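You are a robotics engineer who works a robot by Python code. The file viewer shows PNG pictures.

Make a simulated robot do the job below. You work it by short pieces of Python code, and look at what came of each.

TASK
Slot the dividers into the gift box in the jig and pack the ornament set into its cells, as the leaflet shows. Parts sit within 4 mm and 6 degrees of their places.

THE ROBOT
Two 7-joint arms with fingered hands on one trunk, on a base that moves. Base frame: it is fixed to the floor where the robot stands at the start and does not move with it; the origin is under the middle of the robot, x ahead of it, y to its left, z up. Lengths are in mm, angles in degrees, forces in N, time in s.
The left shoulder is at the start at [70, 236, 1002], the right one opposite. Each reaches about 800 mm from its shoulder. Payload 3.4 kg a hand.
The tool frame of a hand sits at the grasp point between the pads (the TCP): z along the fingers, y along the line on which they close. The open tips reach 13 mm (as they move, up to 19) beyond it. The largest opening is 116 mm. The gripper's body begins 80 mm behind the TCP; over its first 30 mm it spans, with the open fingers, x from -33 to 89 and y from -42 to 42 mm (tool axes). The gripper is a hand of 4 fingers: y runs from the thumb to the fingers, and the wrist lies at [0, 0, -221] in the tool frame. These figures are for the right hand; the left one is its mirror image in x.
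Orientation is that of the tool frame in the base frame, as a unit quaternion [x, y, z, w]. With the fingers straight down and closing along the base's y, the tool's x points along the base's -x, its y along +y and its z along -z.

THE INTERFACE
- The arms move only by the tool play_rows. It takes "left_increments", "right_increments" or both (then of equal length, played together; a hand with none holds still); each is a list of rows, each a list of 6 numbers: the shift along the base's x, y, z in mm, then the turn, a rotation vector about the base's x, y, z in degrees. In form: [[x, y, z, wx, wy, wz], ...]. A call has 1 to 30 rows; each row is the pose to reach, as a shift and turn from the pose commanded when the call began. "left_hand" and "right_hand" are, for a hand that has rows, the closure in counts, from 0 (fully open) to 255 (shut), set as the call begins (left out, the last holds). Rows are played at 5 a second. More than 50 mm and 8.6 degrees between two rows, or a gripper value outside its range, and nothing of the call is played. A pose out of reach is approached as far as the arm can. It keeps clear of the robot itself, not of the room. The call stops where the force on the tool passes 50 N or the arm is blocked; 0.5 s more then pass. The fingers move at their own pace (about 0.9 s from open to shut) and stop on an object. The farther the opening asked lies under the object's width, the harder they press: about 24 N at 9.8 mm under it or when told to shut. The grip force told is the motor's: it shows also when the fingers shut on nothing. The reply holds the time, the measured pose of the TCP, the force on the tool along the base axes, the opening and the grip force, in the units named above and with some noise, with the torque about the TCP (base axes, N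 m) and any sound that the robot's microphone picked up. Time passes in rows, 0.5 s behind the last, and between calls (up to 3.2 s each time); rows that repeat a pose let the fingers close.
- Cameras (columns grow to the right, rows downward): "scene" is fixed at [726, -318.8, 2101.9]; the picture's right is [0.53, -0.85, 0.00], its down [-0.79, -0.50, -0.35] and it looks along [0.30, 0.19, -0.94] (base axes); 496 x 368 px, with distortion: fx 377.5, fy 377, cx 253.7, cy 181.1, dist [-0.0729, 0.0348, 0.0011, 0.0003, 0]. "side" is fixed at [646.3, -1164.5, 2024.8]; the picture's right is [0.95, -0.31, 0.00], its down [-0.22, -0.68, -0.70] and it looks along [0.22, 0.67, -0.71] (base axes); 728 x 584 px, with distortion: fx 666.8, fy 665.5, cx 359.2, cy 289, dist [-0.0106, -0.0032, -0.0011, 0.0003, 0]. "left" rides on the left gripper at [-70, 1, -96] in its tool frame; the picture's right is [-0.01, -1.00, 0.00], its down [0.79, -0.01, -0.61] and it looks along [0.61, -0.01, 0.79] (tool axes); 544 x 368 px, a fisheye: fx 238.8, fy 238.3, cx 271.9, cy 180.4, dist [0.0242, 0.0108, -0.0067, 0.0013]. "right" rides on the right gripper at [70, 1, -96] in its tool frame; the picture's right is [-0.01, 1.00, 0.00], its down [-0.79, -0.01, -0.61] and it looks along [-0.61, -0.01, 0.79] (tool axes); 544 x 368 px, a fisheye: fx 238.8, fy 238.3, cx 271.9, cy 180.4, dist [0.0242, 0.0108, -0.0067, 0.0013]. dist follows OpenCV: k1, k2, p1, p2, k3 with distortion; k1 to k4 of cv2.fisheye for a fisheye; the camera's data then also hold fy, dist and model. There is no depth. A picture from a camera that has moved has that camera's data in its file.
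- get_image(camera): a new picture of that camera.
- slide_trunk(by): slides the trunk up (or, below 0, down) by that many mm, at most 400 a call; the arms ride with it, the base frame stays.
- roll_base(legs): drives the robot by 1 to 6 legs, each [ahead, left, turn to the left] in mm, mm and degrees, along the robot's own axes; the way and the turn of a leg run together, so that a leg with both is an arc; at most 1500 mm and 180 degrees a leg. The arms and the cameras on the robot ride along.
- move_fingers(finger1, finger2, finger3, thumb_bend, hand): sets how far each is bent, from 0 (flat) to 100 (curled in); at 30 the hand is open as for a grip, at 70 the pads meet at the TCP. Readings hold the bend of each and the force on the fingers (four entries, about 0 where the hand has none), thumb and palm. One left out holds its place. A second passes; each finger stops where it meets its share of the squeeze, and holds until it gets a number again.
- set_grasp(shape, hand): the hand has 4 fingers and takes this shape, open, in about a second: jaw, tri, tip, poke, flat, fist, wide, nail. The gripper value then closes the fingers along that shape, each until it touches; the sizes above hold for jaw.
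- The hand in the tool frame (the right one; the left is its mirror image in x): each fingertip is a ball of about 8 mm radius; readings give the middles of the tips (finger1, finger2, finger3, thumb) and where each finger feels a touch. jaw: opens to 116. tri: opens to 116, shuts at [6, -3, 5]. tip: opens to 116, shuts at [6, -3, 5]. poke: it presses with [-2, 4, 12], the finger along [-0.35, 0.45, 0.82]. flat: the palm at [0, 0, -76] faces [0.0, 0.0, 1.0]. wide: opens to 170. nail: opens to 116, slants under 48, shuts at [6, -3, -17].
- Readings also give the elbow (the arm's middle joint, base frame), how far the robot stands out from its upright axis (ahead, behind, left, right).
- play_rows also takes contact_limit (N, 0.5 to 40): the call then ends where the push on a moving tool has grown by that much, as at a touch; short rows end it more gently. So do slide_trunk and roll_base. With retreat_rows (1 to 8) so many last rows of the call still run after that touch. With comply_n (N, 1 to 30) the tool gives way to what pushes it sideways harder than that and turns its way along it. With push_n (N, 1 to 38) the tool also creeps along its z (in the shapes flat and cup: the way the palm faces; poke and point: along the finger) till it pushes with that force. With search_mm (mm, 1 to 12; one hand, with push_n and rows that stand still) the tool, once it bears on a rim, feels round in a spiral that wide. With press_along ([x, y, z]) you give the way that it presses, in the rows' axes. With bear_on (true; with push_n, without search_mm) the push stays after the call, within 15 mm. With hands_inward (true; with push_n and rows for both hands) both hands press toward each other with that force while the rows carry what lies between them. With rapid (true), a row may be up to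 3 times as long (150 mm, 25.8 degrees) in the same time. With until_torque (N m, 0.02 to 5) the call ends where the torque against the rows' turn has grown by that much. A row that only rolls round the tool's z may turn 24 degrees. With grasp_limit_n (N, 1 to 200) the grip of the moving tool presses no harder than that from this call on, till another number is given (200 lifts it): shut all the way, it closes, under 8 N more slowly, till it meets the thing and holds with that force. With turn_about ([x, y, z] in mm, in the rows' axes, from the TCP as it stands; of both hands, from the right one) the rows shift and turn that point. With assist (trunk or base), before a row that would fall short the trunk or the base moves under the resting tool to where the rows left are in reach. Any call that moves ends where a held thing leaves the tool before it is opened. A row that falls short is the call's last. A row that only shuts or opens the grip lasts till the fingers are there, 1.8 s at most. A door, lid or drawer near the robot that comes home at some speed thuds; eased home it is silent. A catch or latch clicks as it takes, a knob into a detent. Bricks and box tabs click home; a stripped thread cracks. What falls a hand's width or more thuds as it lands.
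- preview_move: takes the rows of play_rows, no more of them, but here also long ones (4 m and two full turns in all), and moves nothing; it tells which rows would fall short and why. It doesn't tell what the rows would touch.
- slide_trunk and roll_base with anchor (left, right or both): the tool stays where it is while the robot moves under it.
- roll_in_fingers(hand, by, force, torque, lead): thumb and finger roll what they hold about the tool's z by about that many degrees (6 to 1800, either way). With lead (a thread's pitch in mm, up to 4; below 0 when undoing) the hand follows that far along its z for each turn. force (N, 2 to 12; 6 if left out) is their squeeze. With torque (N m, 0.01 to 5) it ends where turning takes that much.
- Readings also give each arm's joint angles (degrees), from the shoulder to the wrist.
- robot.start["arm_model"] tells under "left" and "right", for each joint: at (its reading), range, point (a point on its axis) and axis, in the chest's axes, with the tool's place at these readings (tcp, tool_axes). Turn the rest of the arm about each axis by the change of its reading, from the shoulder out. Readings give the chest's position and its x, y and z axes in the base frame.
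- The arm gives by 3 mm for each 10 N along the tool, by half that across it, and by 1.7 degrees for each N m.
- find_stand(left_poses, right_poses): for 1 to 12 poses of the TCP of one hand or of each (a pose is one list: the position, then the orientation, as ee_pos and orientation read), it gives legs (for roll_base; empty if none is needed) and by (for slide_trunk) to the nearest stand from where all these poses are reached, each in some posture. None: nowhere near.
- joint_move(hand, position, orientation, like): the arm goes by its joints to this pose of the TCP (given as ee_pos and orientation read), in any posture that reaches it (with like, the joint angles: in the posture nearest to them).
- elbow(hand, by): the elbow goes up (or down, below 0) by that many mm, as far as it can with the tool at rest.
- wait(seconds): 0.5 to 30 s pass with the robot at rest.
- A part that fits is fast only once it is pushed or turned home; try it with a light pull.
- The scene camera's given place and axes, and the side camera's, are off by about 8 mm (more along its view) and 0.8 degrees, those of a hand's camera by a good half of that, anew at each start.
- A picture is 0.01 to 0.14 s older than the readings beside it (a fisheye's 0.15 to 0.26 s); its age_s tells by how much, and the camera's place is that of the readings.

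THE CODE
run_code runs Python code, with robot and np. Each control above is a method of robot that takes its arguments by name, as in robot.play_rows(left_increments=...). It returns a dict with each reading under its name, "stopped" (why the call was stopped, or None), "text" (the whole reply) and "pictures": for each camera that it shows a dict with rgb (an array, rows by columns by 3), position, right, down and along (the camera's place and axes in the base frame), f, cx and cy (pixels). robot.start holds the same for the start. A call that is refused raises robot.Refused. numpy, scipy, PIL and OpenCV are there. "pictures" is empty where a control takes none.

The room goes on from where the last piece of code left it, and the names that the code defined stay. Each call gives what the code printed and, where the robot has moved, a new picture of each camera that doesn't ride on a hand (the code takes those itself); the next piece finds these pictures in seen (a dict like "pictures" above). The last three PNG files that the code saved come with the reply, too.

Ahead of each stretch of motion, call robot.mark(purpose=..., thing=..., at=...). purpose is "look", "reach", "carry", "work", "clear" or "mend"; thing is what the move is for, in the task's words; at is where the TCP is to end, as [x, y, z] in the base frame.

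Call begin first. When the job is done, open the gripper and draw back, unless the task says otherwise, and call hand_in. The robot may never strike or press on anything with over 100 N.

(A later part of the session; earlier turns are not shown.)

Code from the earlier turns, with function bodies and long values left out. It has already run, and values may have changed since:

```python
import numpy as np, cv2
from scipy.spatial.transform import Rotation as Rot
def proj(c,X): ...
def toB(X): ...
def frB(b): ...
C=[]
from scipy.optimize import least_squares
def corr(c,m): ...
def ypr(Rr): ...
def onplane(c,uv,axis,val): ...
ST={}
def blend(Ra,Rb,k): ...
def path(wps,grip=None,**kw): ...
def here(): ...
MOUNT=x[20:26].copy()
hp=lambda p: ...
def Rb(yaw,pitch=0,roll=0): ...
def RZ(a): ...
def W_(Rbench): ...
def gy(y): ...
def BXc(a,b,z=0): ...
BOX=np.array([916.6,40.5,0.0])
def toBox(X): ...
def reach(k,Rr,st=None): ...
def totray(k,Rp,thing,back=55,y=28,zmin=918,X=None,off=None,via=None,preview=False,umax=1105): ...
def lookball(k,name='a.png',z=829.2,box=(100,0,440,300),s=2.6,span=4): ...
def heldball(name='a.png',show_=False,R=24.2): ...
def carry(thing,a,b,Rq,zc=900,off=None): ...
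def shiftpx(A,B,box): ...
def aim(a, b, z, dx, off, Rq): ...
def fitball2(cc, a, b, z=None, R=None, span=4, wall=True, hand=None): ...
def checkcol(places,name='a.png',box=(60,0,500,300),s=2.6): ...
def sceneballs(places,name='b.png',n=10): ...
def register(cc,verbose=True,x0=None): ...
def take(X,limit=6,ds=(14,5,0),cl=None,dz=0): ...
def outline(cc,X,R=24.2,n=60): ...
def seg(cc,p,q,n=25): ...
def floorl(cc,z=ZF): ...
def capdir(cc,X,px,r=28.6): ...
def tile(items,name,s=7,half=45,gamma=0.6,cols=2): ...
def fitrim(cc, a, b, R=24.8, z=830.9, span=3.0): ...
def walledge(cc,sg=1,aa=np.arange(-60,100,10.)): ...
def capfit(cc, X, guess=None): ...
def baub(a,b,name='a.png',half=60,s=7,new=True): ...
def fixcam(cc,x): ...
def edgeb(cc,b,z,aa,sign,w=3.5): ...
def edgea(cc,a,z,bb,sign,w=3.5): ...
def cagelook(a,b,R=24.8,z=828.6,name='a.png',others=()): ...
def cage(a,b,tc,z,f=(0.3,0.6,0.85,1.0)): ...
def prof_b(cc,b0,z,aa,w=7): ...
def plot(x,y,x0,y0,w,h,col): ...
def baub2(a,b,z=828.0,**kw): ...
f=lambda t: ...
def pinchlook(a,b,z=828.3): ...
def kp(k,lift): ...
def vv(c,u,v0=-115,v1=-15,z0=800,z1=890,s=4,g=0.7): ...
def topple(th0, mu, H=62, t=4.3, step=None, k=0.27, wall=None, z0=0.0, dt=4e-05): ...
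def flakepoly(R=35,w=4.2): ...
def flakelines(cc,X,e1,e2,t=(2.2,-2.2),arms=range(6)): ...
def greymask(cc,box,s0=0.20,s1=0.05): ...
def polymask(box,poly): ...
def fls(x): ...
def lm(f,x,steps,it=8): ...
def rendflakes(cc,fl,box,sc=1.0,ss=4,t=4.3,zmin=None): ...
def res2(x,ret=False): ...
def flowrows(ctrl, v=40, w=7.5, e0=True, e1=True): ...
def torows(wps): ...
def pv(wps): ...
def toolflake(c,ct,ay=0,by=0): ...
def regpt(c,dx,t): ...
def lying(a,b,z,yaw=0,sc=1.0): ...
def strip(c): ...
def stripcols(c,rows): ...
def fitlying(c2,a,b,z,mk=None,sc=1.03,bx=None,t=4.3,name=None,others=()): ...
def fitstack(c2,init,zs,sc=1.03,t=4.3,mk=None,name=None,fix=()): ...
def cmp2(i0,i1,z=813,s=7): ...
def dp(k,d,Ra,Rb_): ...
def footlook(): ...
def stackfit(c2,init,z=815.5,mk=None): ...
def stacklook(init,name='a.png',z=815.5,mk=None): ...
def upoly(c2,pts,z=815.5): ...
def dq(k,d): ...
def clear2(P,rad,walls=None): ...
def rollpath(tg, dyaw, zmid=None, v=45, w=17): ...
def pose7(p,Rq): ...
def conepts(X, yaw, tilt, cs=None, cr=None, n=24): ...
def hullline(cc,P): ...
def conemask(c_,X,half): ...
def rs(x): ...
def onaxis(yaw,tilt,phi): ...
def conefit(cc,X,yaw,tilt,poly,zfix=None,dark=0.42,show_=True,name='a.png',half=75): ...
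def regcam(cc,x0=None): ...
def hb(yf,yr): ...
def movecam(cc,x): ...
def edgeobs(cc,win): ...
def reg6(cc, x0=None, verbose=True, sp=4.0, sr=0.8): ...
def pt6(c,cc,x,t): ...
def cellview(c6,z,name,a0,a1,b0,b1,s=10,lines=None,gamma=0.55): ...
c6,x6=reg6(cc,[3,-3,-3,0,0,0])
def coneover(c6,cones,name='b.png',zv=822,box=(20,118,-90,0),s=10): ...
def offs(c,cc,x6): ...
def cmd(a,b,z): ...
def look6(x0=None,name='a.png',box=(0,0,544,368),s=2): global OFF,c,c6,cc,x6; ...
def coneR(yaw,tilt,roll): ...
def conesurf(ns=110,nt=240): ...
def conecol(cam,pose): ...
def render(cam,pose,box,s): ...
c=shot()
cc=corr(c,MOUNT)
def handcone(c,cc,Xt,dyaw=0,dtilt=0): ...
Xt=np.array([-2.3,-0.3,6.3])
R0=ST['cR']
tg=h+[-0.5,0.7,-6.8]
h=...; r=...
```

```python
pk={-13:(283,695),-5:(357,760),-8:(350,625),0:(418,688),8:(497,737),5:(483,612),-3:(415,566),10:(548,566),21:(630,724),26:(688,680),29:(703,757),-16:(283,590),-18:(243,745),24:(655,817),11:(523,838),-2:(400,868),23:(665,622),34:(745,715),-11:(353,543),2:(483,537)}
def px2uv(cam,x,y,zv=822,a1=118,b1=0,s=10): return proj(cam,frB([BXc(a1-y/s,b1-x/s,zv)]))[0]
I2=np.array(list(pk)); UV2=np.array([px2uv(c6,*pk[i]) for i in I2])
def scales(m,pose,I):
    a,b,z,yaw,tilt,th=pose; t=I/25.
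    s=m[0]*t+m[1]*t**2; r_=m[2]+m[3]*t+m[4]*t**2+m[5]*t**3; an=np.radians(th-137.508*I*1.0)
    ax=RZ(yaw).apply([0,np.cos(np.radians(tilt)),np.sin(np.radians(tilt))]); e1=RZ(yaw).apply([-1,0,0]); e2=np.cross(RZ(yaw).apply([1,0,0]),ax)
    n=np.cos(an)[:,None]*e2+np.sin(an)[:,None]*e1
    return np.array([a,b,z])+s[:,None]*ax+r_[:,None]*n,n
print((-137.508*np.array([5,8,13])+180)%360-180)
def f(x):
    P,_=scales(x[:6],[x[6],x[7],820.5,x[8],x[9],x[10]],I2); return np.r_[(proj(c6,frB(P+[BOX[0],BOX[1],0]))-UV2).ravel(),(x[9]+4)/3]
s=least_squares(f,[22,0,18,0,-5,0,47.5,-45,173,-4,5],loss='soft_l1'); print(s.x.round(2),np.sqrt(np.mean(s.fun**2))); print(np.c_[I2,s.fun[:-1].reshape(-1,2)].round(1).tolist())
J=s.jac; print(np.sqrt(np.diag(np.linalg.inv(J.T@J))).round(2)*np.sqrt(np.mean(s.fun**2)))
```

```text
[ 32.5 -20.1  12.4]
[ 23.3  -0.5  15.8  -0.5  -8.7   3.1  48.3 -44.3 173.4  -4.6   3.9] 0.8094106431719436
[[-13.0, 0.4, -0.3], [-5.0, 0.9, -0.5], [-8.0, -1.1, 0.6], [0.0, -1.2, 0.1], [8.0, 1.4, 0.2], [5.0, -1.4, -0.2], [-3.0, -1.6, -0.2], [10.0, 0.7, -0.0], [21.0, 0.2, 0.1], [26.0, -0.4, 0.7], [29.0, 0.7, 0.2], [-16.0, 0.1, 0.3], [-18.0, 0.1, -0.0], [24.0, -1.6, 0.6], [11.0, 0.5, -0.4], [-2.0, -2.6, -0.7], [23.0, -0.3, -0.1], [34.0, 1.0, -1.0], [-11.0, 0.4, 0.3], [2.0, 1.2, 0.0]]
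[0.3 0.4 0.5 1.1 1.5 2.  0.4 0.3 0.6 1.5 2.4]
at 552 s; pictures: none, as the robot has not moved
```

```python
pk1={0:(413,305),8:(500,372),13:(541,268),5:(450,213),-5:(377,395),-8:(322,248),-13:(288,335),-3:(373,168),3:(457,428),10:(507,158),18:(590,190),11:(540,443),26:(668,240),24:(656,385),29:(698,333),34:(745,280),31:(715,228),23:(640,163),-16:(252,212),2:(428,112),-10:(338,428),-2:(428,455)}
I1=np.array(list(pk1))-3; UV1=np.array([px2uv(c6,*v) for v in pk1.values()]); c174=dict(c6)
c168=reg6(corr(C[168],MOUNT),[0.3,-2.5,-3,0,0,0])[0]
pk1b={0:(412,285),8:(503,355),13:(545,235),5:(457,173),-5:(378,382),-8:(325,222),-13:(288,315),-3:(372,135),3:(460,422),10:(508,132),18:(591,170),11:(540,443),26:(672,230),24:(656,385),29:(700,335),34:(742,280),31:(715,220),23:(640,147),-16:(250,180),2:(430,85),-10:(340,418),-2:(426,462)}
UV1b=np.array([px2uv(c168,*v) for v in pk1b.values()])
B0=np.array([BOX[0],BOX[1],0])
def f(x):
    m=x[:6]; P1,_=scales(m,x[6:12],I1); P2,_=scales(m,x[12:18],I2)
    return np.r_[(proj(c174,frB(P1+B0))-UV1).ravel(),(proj(c168,frB(P1+B0))-UV1b).ravel(),(proj(c174,frB(P2+B0))-UV2).ravel(),(x[8]-820.5)/2,(x[14]-x[8])/0.5,(x[16]+4)/3,(x[10]-x[16])/1.5]
s=least_squares(f,[23,0,17,0,-8,3, 90,-44,820.5,180,-4,-55, 48.3,-44.3,820.5,173.4,-4,4],loss='soft_l1'); x=s.x; MS_=x[:6].copy()
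print(x[:6].round(1),x[6:12].round(1),x[12:].round(1),np.sqrt(np.mean(s.fun**2))); J=s.jac; print((np.sqrt(np.diag(np.linalg.inv(J.T@J)))*np.sqrt(np.mean(s.fun**2))).round(1))
K1,K2=x[6:12].copy(),x[12:18].copy()
```

```text
reg6 [0.32, -2.47, -3.0, 0.15, -0.3, -0.04] {'a-108': (28, -0.0), 'a28': (62, 0.0), 'a108': (42, -0.0), 'b-81': (65, 0.0), 'b-14': (43, -0.0), 'b81': (27, 0.0)} rms 0.17
[23.  -0.2 16.   0.1 -7.6  0.7] [ 89.8 -45.7 821.2 182.8  -6.4 -77. ] [ 48.2 -44.2 821.1 173.5  -5.7   4.2] 0.7505478320301148
[0.2 0.2 0.2 0.5 0.8 1.  0.4 0.3 0.9 0.5 0.9 1.4 0.3 0.3 1.  0.5 1.1 2. ]
at 552 s; pictures: none, as the robot has not moved
```

```python
Ru=Rb(90,0,0)
robot.mark(purpose='mend',thing='pine cone',at=frB(cmd(4,-46,831)).tolist())
w=flowrows([(cmd(14,-40,889),W_(Ru)),(cmd(6.5,-46.3,870),W_(Ru))],v=18,w=6); print(len(w))
r=path(w,grip=gy(62))
```

```text
6
t 553.6 stop None | est [921.8  -2.6 872.9] [90.06, -0.12, 0.04] meas [921.2  -2.3 873.2] F [ 0.3 -0.5  0. ] M [0.0, 0.02, 0.02] gap 107.8 grip 0.1 ff [0.0, 0.0, 0.0, 0.0, 0.1, 0.0]
   tips [[19.2, 61.5, 5.4], [-18.7, 61.5, 4.6], [-19.0, -61.7, 4.7], [18.3, -62.5, 4.9]] q [40.2, 73.7, -43.1, 116.0, 78.2, -93.7, -98.4] chest 1141.5 base [394.8 -58.5] 45.3
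at 554 s; pictures: scene, side
```

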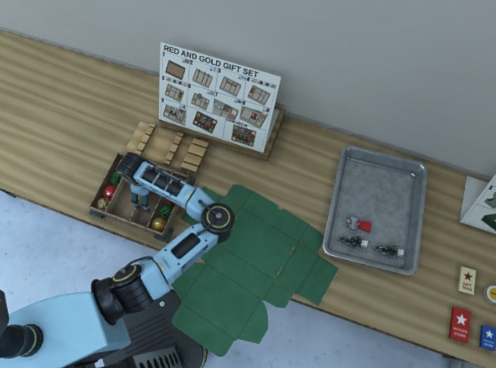

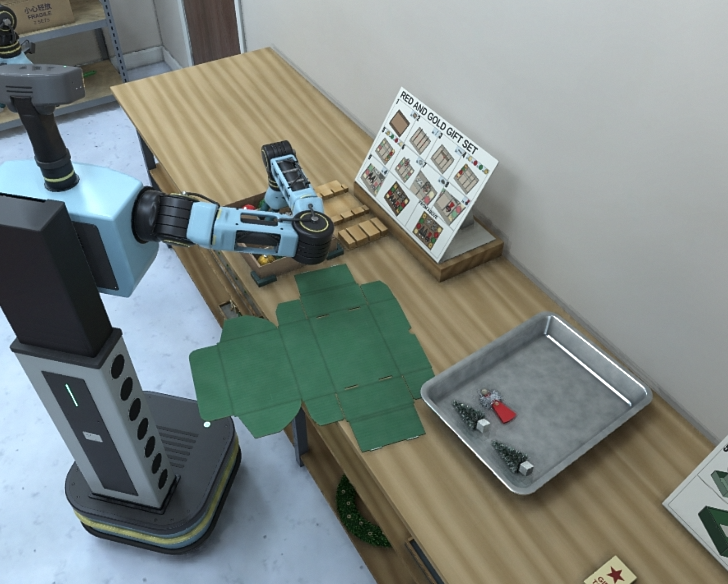

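```python
look6()
```

```text
shot 175
   reg6 [1.31, -1.61, 0.11, 0.15, -0.32, 0.02] {'a-108': (30, 0.0), 'a28': (55, 0.0), 'a108': (45, -0.1), 'b-81': (62, -0.0), 'b-14': (29, -0.1), 'b81': (14, 0.1)} rms 0.21
tcp [  7.  -44.5 873.2] OFF [ 1.2 -1.   0.7]
tips [[-54.5, -63.7, 867.5], [-54.5, -25.8, 868.4], [68.7, -25.4, 868.8], [69.5, -62.7, 868.4]]
at 554 s; pictures: a.png
```

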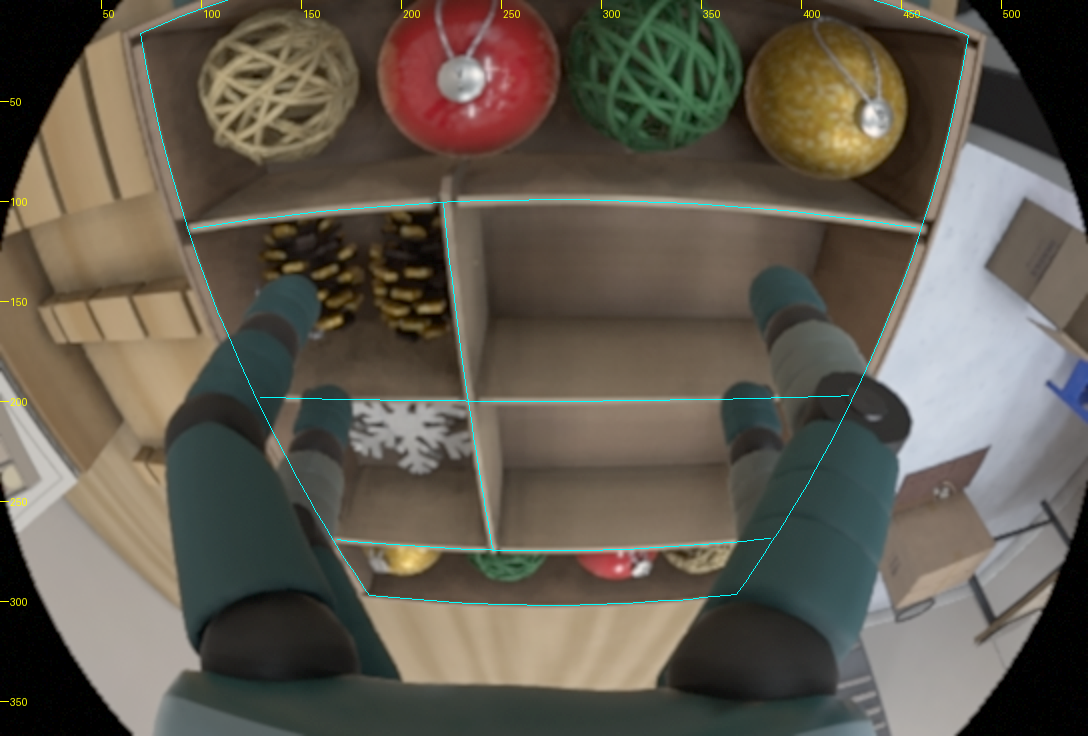

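```python
r=path([(cmd(6.9,-46.1,868),W_(Ru)),(cmd(6.8,-46.4,858),W_(Ru)),(cmd(6.8,-46.4,848),W_(Ru)),(cmd(6.8,-46.4,840),W_(Ru)),(cmd(6.8,-46.4,835),W_(Ru)),(cmd(6.8,-46.4,832.5),W_(Ru))])
```

```text
t 555.2 stop None | est [921.8  -5.5 831.6] [90.06, -0.17, 0.04] meas [921.6  -5.8 831.4] F [-0.5 -0.4  0.1] M [-0.0, -0.02, 0.02] gap 107.8 grip 0.1 ff [0.0, 0.0, 0.0, 0.1, 0.0, 0.0]
   tips [[19.2, 61.5, 5.4], [-18.7, 61.5, 4.6], [-19.0, -61.7, 4.7], [18.3, -62.5, 4.9]] q [36.0, 73.0, -45.7, 114.2, 74.3, -88.0, -99.3] chest 1141.5 base [394.8 -58.5] 45.3
at 555 s; pictures: scene, side
```

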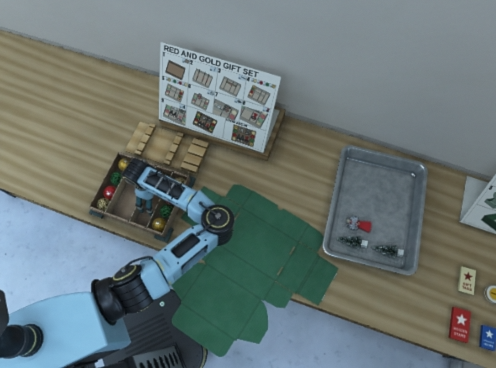

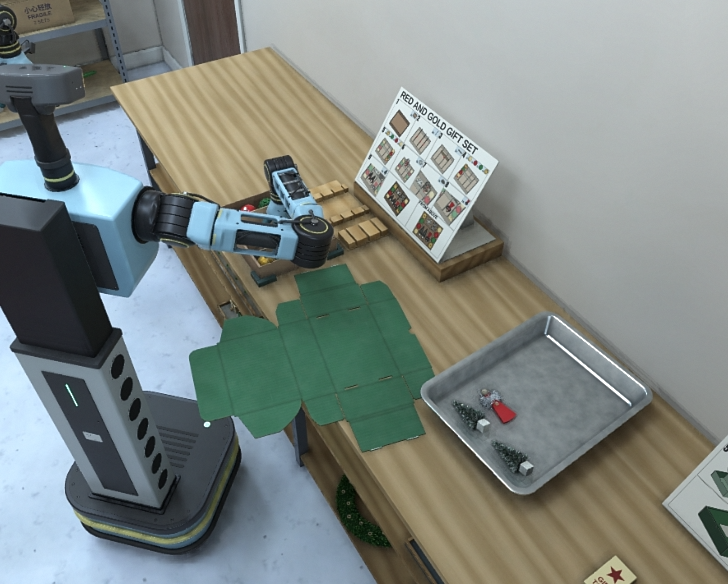

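```python
look6(box=(80,100,280,260),s=6)
```

```text
shot 176
   reg6 [2.68, -1.55, 0.03, 0.15, 0.03, 0.26] {'a-108': (24, -0.0), 'a28': (56, 0.2), 'a108': (18, -0.2), 'b-81': (54, -0.2), 'b-14': (27, 0.2)} rms 0.21
tcp [  7.5 -47.3 831.8] OFF [ 2.  -1.6  0.1]
tips [[-53.9, -66.8, 826.5], [-54.1, -28.9, 827.5], [69.0, -27.9, 826.9], [70.1, -65.2, 826.6]]
at 555 s; pictures: a.png
```

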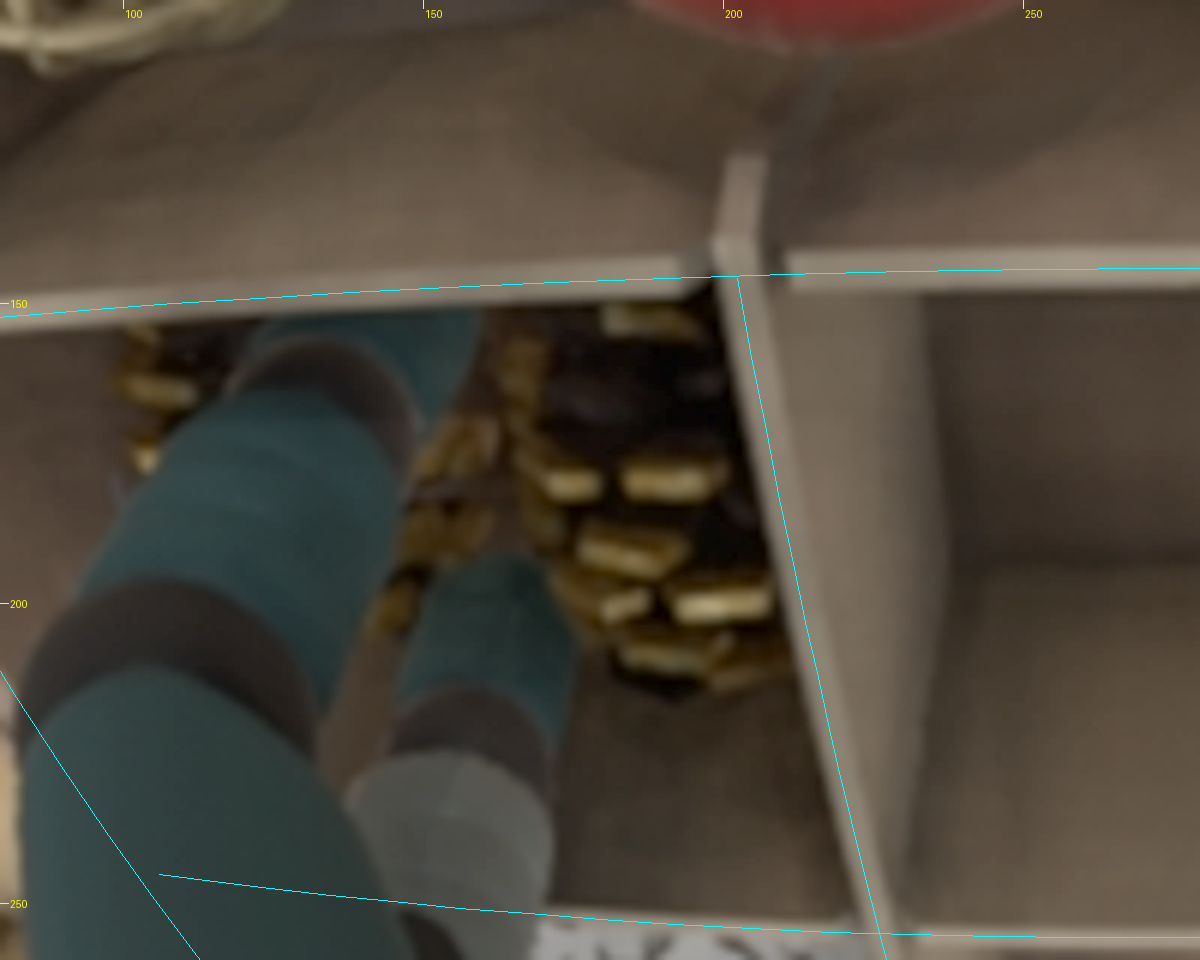

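```python
def fitcone(cam,pk,x0,box,s):
    I=np.array(list(pk)); UV=np.array([[box[0]+x/s-0.5,box[1]+y/s-0.5] for x,y in pk.values()])
    g=lambda p:np.r_[(proj(cam,frB(scales(MS_,p,I)[0]+B0))-UV).ravel(),(p[2]-821.1)/0.7,(p[4]+5.8)/1.0]
    s_=least_squares(g,x0,loss='soft_l1'); print('cone',s_.x.round(1),'rms',np.sqrt(np.mean(s_.fun**2)).round(2)); return s_.x
pk2={0:(632,552),8:(675,482),5:(575,484),-5:(722,603),-13:(672,655),-8:(625,604),21:(650,320),-18:(745,675)}
fitcone(c6,pk2,K2,(80,100),6); cbef=c
h=here(); r=path([(h+[-1,0.3,-1],W_(Ru)),(h+[-2,0.4,-1.5],W_(Ru)),(h+[-2.8,0.4,-1.5],W_(Ru))])
```

```text
cone [ 45.3 -42.7 821.  174.7  -6.3  18.1] rms 1.66
t 556.0 stop None | est [919.4  -4.5 829.9] [90.05, -0.15, 0.03] meas [919.5  -4.4 829.7] F [-0.7  0.2 -0.2] M [0.0, 0.02, -0.01] gap 107.8 grip 0.1 ff [0.0, 0.1, 0.4, 0.0, 0.1, 0.1]
   tips [[19.2, 61.5, 5.4], [-18.7, 61.5, 4.6], [-19.0, -62.8, 5.0], [18.3, -62.5, 4.9]] q [35.8, 72.8, -45.8, 114.4, 73.9, -87.8, -98.8] chest 1141.5 base [394.8 -58.5] 45.3
at 556 s; pictures: scene, side
```

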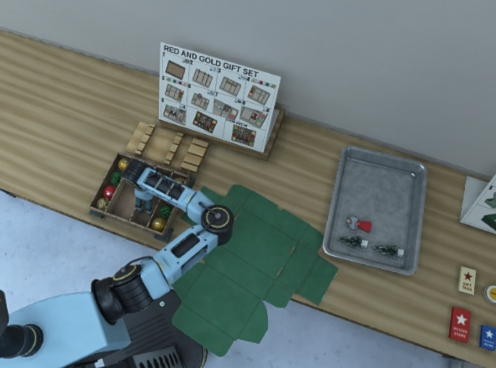

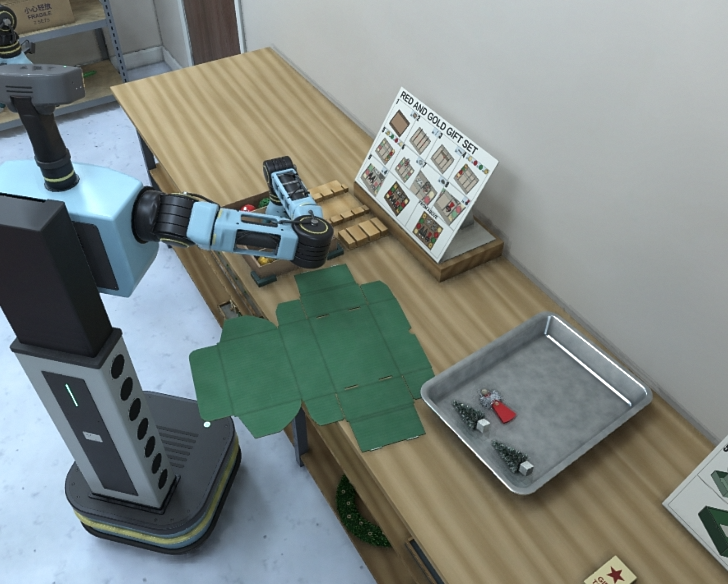

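```python
look6(box=(80,100,280,260),s=6)
```

```text
shot 177
   reg6 [2.91, -2.07, -1.41, 0.28, -0.11, 0.18] {'a-108': (23, 0.0), 'a28': (54, 0.1), 'a108': (16, -0.1), 'b-81': (56, -0.3), 'b-14': (25, 0.3)} rms 0.18
tcp [  5.7 -46.6 828.9] OFF [ 2.9 -1.5 -1.2]
tips [[-55.8, -66.0, 823.4], [-55.9, -28.1, 824.4], [68.4, -27.3, 823.9], [68.2, -64.6, 823.8]]
at 556 s; pictures: a.png
```

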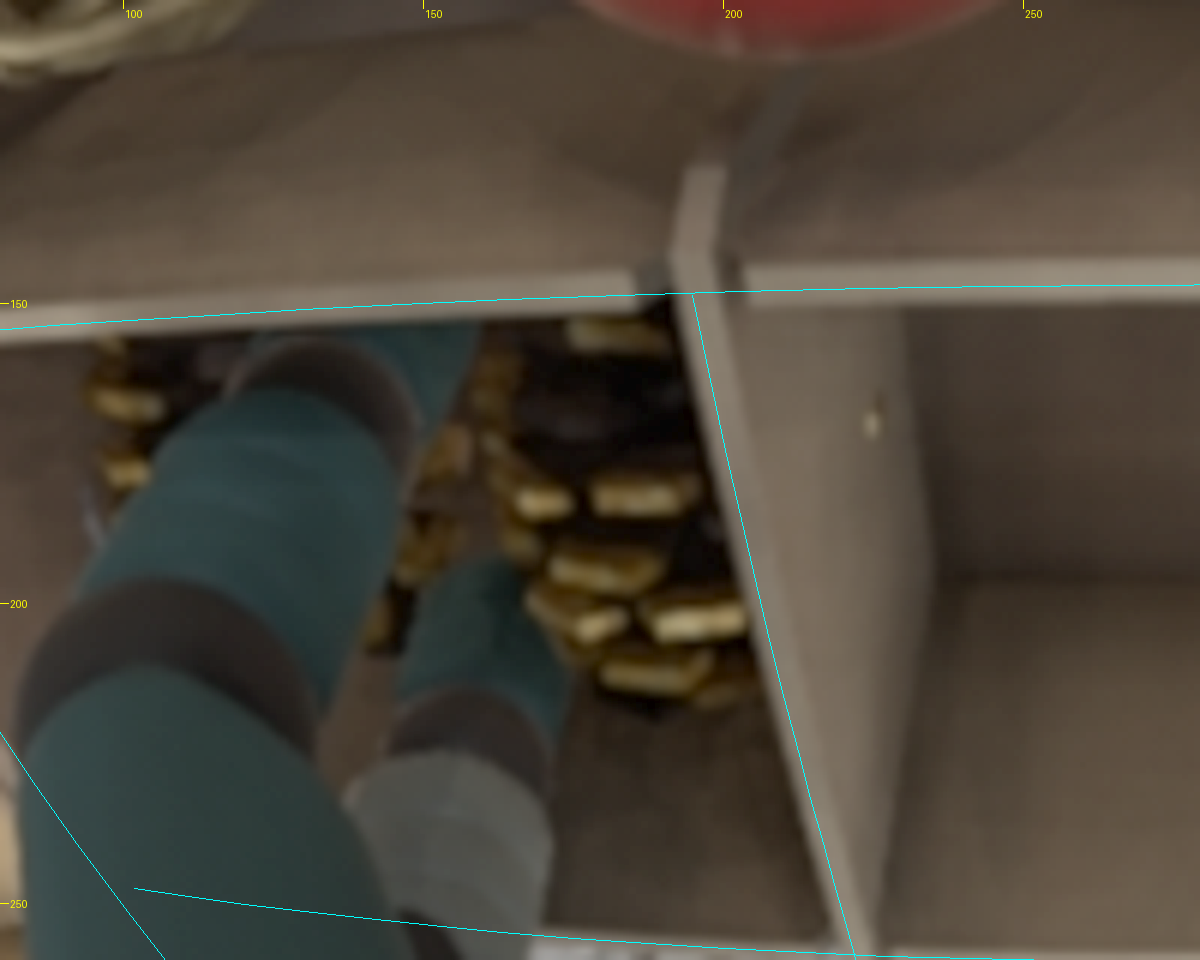

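```python
pk2={0:(607,570),8:(645,497),5:(545,503),-5:(697,622),-13:(655,675),-8:(600,626),21:(620,335),-18:(725,690)}
p_=fitcone(c6,pk2,K2,(80,100),6)
cb=reg6(corr(C[176],MOUNT),[2.7,-1.5,0,0,0,0],verbose=False)[0]
pkb={0:(632,552),8:(675,482),5:(575,484),-5:(722,603),-13:(672,655),-8:(625,604),21:(650,320),-18:(745,675)}
Z2=dict(zip(I2,scales(MS_,K2,I2)[0]))
for k in pk2:
    q=[toBox(onplane(cam,[80+x/6-.5,100+y/6-.5],2,Z2[k][2])) for cam,(x,y) in ((cb,pkb[k]),(c6,pk2[k]))]
    print(k,Z2[k].round(1),q[0].round(1),q[1].round(1),(q[1]-q[0]).round(1))
```

```text
cone [ 44.6 -42.4 821.  176.   -6.4  19.2] rms 1.64
0 [ 49.2 -45.9 837. ] [ 48.9 -45.6 837. ] [ 48.4 -45.3 837. ] [-0.4  0.2  0. ]
8 [ 43.1 -52.4 835. ] [ 44.1 -51.6 835. ] [ 44.1 -51.6 835. ] [-0.1 -0.   0. ]
5 [ 56.9 -51.  833.2] [ 54.3 -50.  833.2] [ 54.4 -49.5 833.2] [0.1 0.5 0. ]
-5 [ 41.2 -40.1 835.3] [ 42.6 -38.3 835.3] [ 42.4 -37.9 835.3] [-0.2  0.3  0. ]
-13 [ 47.5 -33.4 835.9] [ 48.5 -32.2 835.9] [ 47.7 -31.8 835.9] [-0.9  0.5  0. ]
-8 [ 55.1 -39.  835.6] [ 51.8 -38.2 835.6] [ 51.6 -37.5 835.6] [-0.1  0.8  0. ]
21 [ 45.2 -64.2 830.2] [ 45.  -64.5 830.2] [ 44.8 -64.3 830.2] [-0.2  0.2  0. ]
-18 [ 42.4 -27.7 831.6] [ 43.7 -25.5 831.6] [ 43.2 -25.6 831.6] [-0.5 -0.1  0. ]
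at 556 s; pictures: none, as the robot has not moved
```

```python
h=here(); r=path([(h+[-0.8,0,0],W_(Ru)),(h+[-1.5,0,0],W_(Ru)),(h+[-2.0,0,0],W_(Ru))])
```

```text
t 556.9 stop None | est [918.2  -5.  829.5] [90.04, -0.15, 0.06] meas [918.6  -5.2 829.2] F [ 1.7 -0.2 -0.3] M [-0.0, 0.03, -0.01] gap 107.7 grip 0.0 ff [0.0, 0.0, 1.1, 0.0, 0.1, 0.0]
   tips [[19.2, 61.5, 5.4], [-18.7, 61.5, 4.6], [-19.2, -62.5, 4.2], [18.3, -62.5, 4.9]] q [35.6, 73.1, -45.8, 115.0, 74.0, -87.7, -98.5] chest 1141.5 base [394.8 -58.5] 45.3
at 557 s; pictures: scene, side
```

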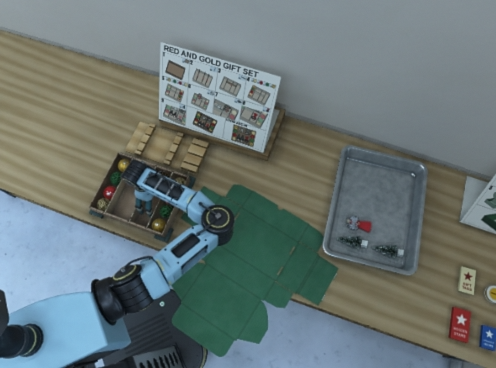

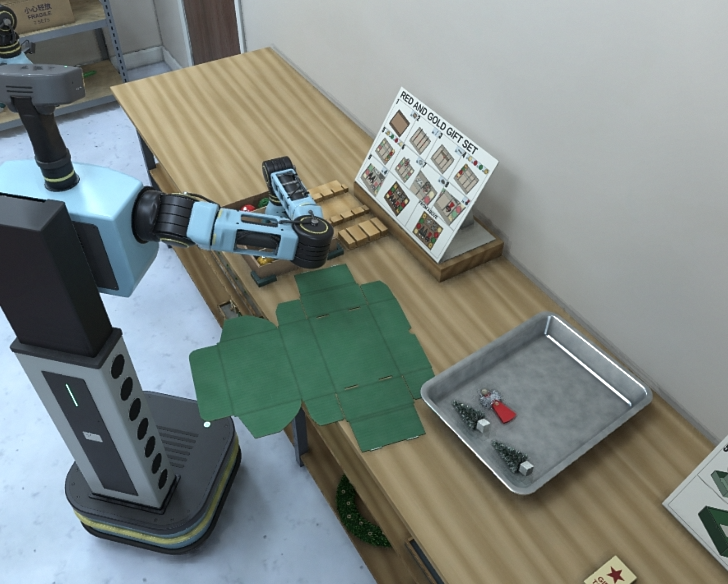

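```python
look6(box=(80,100,280,260),s=6)
```

```text
shot 178
   reg6 [1.24, -1.41, -1.24, -0.0, -0.25, 0.15] {'a-108': (23, -0.1), 'a28': (59, 0.5), 'a108': (17, -0.3), 'b-81': (60, -0.1), 'b-14': (25, 0.1)} rms 0.22
tcp [  3.1 -46.9 828.3] OFF [ 2.  -1.6 -1.5]
tips [[-58.3, -66.3, 822.7], [-58.5, -28.4, 823.6], [65.5, -27.5, 824.2], [65.6, -65.0, 823.5]]
at 558 s; pictures: a.png
```

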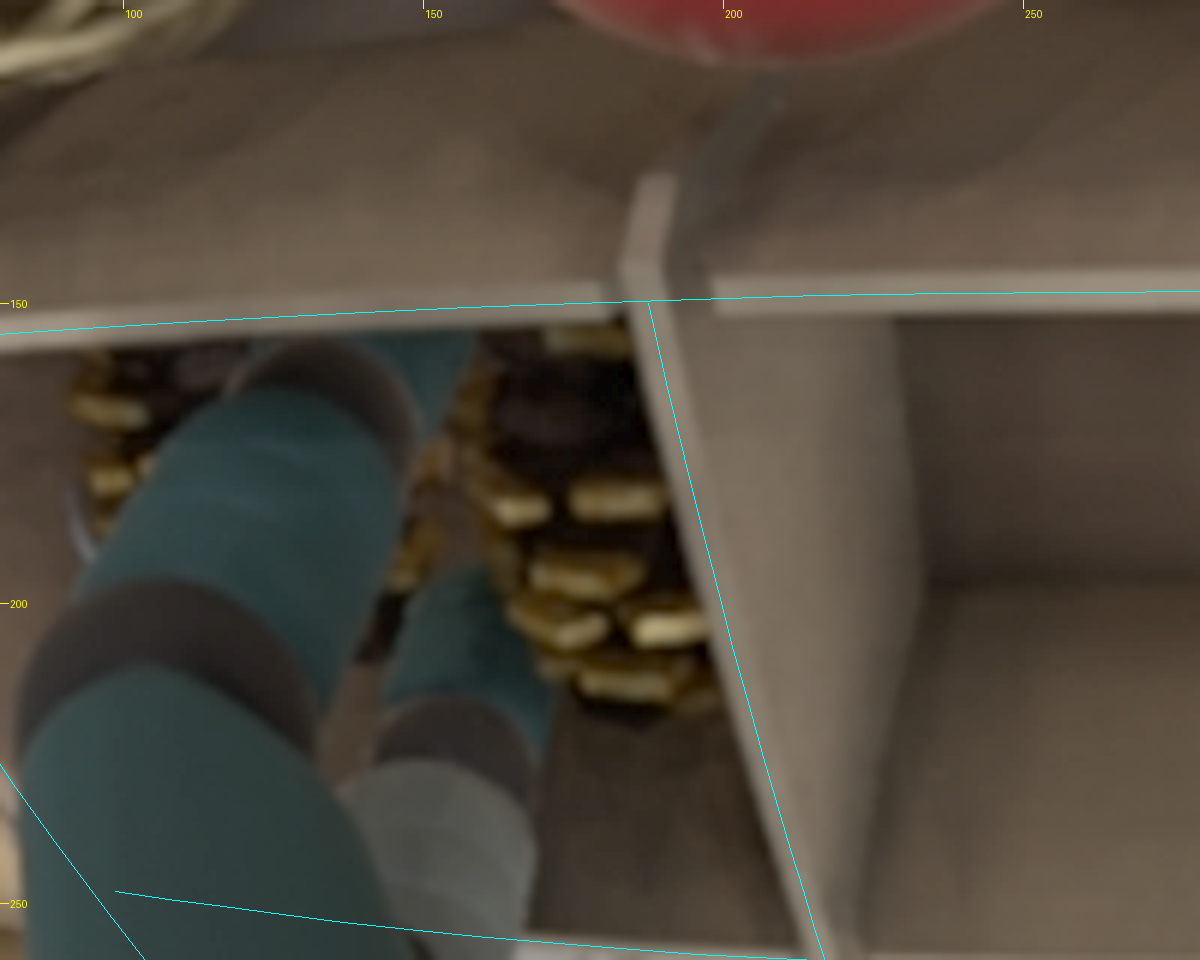

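```python
h=here(); R0=ST['cR']; piv=h+[0,0,28]
def tiltb(p,ang):
    Rr=Rot.from_rotvec([np.radians(ang),0,0]); return piv+Rr.apply(p-piv), W_(Rr*Ru)
print(tiltb(h,3)[0]-h)
w=[tiltb(h+np.array([0.8,1.4,0.3])*k,3.2*k) for k in (0.25,0.55,0.85,1.0)]
r=path(w)
```

```text
[0.  1.5 0. ]
t 559.1 stop None | est [917.8  -2.  829.7] [90.02, 0.14, 3.24] meas [917.5  -2.1 829.4] F [1.7 0.5 0. ] M [0.01, -0.0, -0.01] gap 107.6 grip 0.0 ff [0.1, 0.0, 1.1, 0.0, 0.5, 0.1]
   tips [[19.2, 61.5, 5.4], [-18.7, 61.5, 4.6], [-19.4, -62.7, 5.4], [18.3, -62.5, 4.9]] q [34.0, 75.4, -45.1, 116.3, 74.8, -83.0, -98.7] chest 1141.5 base [394.8 -58.5] 45.3
at 559 s; pictures: scene, side
```

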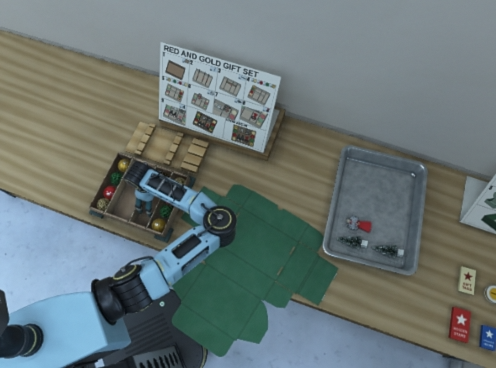

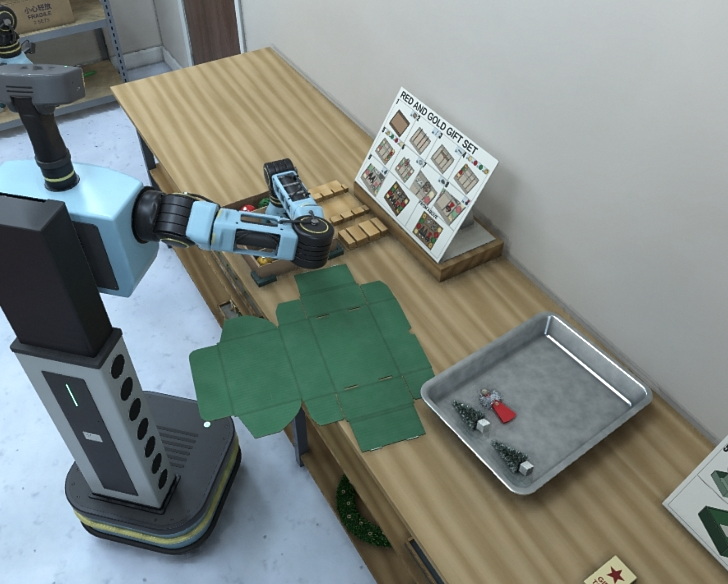

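```python
look6(box=(80,100,280,260),s=6)
```

```text
shot 179
   reg6 [3.06, -1.06, -1.61, 0.03, -0.25, 0.14] {'a-108': (21, -0.1), 'a28': (60, 0.7), 'a108': (16, -0.5), 'b-81': (55, -0.3), 'b-14': (30, 0.3)} rms 0.28
tcp [  4.5 -43.5 828.1] OFF [ 2.9 -1.1 -1.9]
tips [[-56.9, -62.6, 821.2], [-57.0, -24.8, 824.2], [67.2, -23.7, 824.3], [67.1, -61.4, 822.6]]
at 559 s; pictures: a.png
```

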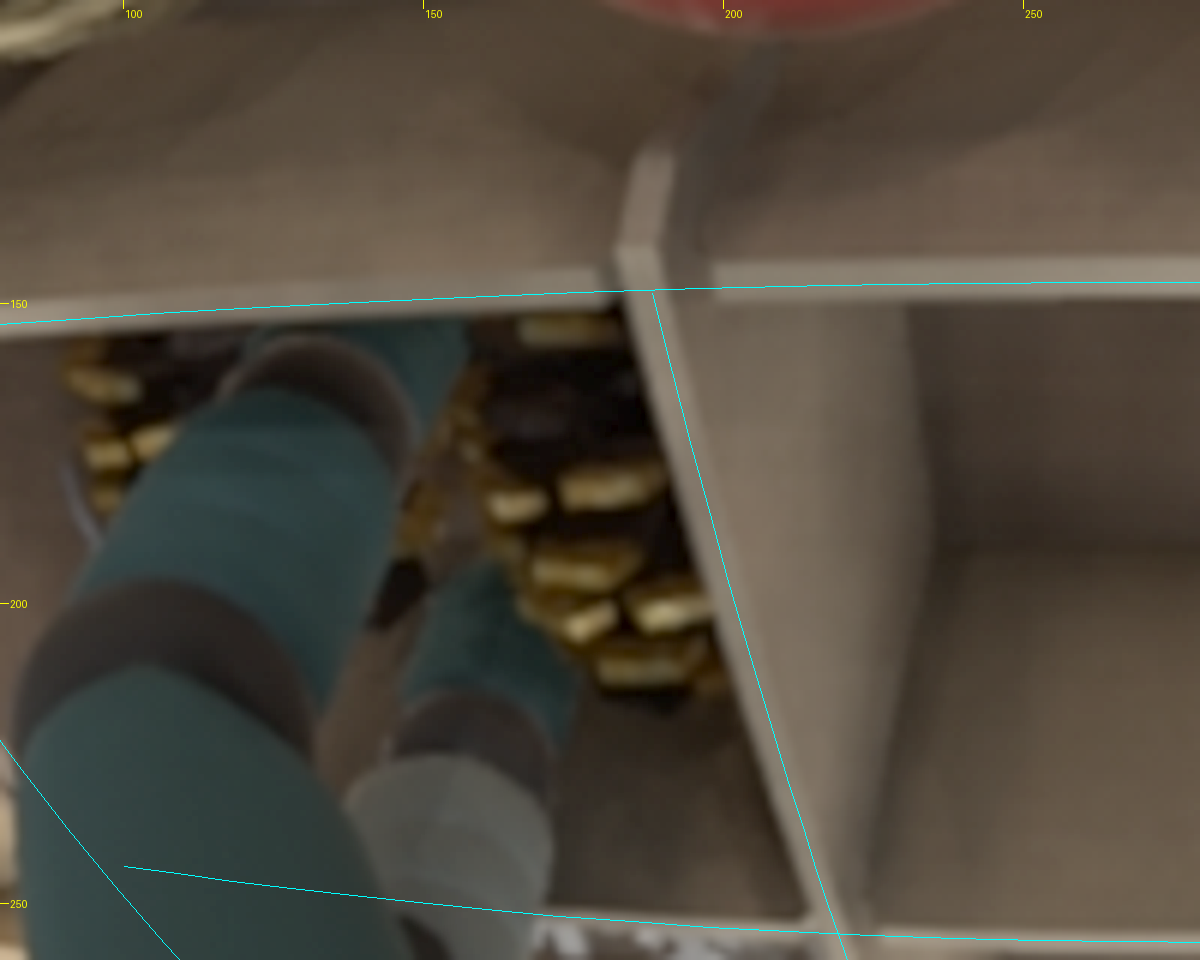

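```python
pk2={0:(585,570),8:(612,490),5:(518,506),-5:(672,610),-13:(648,668),-8:(592,622),21:(570,330)}
pkb7={k:pkb[k] for k in pk2}
fitcone(cb,pkb7,K2,(80,100),6); p_=fitcone(c6,pk2,K2,(80,100),6)
for k in pk2:
    q=[toBox(onplane(cam,[80+x/6-.5,100+y/6-.5],2,Z2[k][2])) for cam,(x,y) in ((cb,pkb[k]),(c6,pk2[k]))]
    print(k,q[0].round(1),q[1].round(1),(q[1]-q[0]).round(1))
```

```text
cone [ 43.2 -42.6 821.1 178.2  -6.6  24.1] rms 1.4
cone [ 44.3 -40.7 821.2 184.4  -7.4  19.9] rms 1.52
0 [ 48.9 -45.6 837. ] [ 49.  -43.1 837. ] [0.2 2.5 0. ]
8 [ 44.1 -51.6 835. ] [ 45.2 -50.3 835. ] [1.  1.3 0. ]
5 [ 54.3 -50.  833.2] [ 55.5 -46.9 833.2] [1.2 3.1 0. ]
-5 [ 42.6 -38.3 835.3] [ 43.1 -36.7 835.3] [0.6 1.5 0. ]
-13 [ 48.5 -32.2 835.9] [ 47.1 -29.7 835.9] [-1.5  2.5  0. ]
-8 [ 51.8 -38.2 835.6] [ 51.1 -35.3 835.6] [-0.7  3.   0. ]
21 [ 45.  -64.5 830.2] [ 47.1 -62.9 830.2] [2.1 1.6 0. ]
at 559 s; pictures: none, as the robot has not moved
```

```python
robot.mark(purpose='clear',thing='pine cone',at=frB(cmd(25,-15,890)).tolist())
h=here(); R0=ST['cR']; R1=W_(Ru)
w=[(h+[1.0,0,0.3],R0),(h+[1.9,-0.2,2],R0),(h+[2.2,-0.6,8],R0),(h+[2,-2.2,20],blend(R0,R1,0.5)),(h+[2,-3.2,36],R1),(h+[4,-1,51],R1),(h+[11,11,60],R1),(h+[18,24,62],R1),(h+[21,29,62],R1)]
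r=path(w)
```

```text
t 561.5 stop None | est [939.3  27.8 891.2] [90.09, 0.07, -0.07] meas [939.4  28.1 890.8] F [ 0.1 -0.2 -0.6] M [0.04, -0.01, 0.02] gap 107.6 grip 0.1 ff [0.0, 0.0, 0.0, 0.0, 0.0, 0.0]
   tips [[19.2, 61.5, 5.4], [-18.7, 61.5, 4.6], [-19.0, -61.5, 4.2], [18.3, -62.5, 4.9]] q [46.3, 64.6, -43.1, 108.7, 75.2, -100.9, -99.6] chest 1141.5 base [394.8 -58.5] 45.3
at 562 s; pictures: scene, side
```

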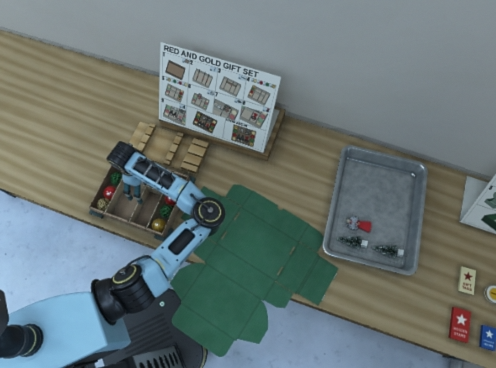

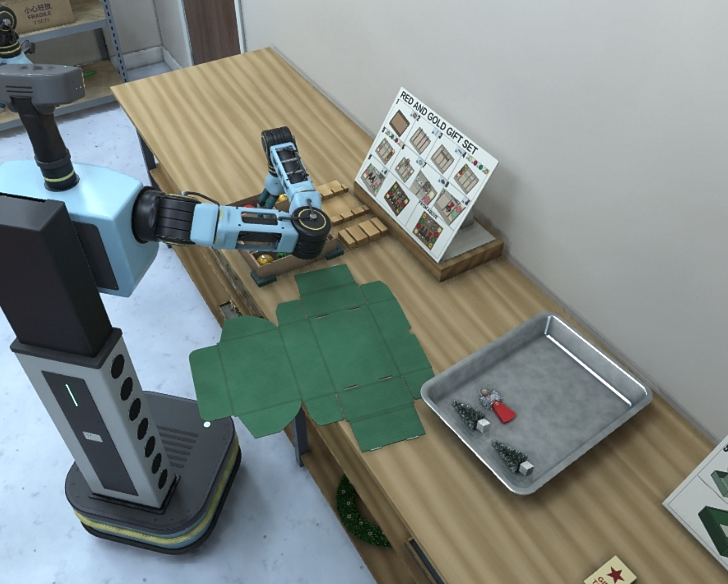

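```python
look6(box=(110,0,330,160),s=5)
def conemarks(cam,pose):
    I=np.arange(-20,36); P,n=scales(MS_,pose,I); d=toBox(toB(cam['position']))-P; ok=(n*d).sum(1)/np.linalg.norm(d,axis=1)>0.25
    return I[ok],proj(cam,frB(P[ok]+B0))
def autocone(cam,p0):
    g=cam['rgb'].astype(float); gold=np.clip((g[...,0]+g[...,1])/2-g[...,2]-22,0,None)
    p=np.array(p0,float)
    for it in range(6):
        I,uv=conemarks(cam,p); II=[];UV=[]
        for i,q in zip(I,uv):
            x0,y0=np.round(q).astype(int)
            if y0<5: continue
            yy,xx=np.mgrid[y0-4:y0+5,x0-8:x0+9]; wgt=gold[yy,xx]*np.exp(-((xx-q[0])/6)**2/2-((yy-q[1])/2.5)**2/2)
            if wgt.sum()>120: II.append(i); UV.append([(wgt*xx).sum()/wgt.sum(),(wgt*yy).sum()/wgt.sum()])
        II=np.array(II); UV=np.array(UV)
        s_=least_squares(lambda p:np.r_[(proj(cam,frB(scales(MS_,p,II)[0]+B0))-UV).ravel(),(p[2]-821.1)/0.5,(p[4]+5.8)/0.7],p,loss='soft_l1'); p=s_.x
    print('cone',p.round(1),len(II),'rms',np.sqrt(np.mean(s_.fun**2)).round(2)); return p
autocone(c174,K1); autocone(c174,K2)
p1=autocone(c6,K1); p2=autocone(c6,K2+[0,2,0,6,0,0])
coneover(c6,[(p1[0],p1[1],821,p1[3],-5.8),(p2[0],p2[1],821,p2[3],-5.8)])
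```

```text
shot 180
   reg6 [0.76, -1.46, -1.61, 0.2, -0.27, 0.01] {'a-108': (30, -0.1), 'a28': (55, 0.5), 'a108': (52, -0.3), 'b-81': (62, -0.0), 'b-14': (45, 0.0), 'b81': (23, 0.0)} rms 0.16
tcp [ 23.9 -13.8 889.8] OFF [ 1.3 -0.7 -1.8]
tips [[-37.5, -33.1, 884.0], [-37.6, 4.8, 884.9], [85.4, 5.3, 886.0], [86.5, -32.0, 885.3]]
cone [ 89.5 -45.7 821.1 183.2  -6.  -77.3] 19 rms 0.69
cone [ 47.1 -43.9 820.9 174.7  -5.9   8.8] 16 rms 1.06
cone [ 89.9 -45.5 821.1 181.5  -5.9 -77.8] 19 rms 0.67
cone [ 46.  -41.5 821.1 188.3  -5.9  19.5] 12 rms 0.63
at 562 s; pictures: a.png, b.png
```

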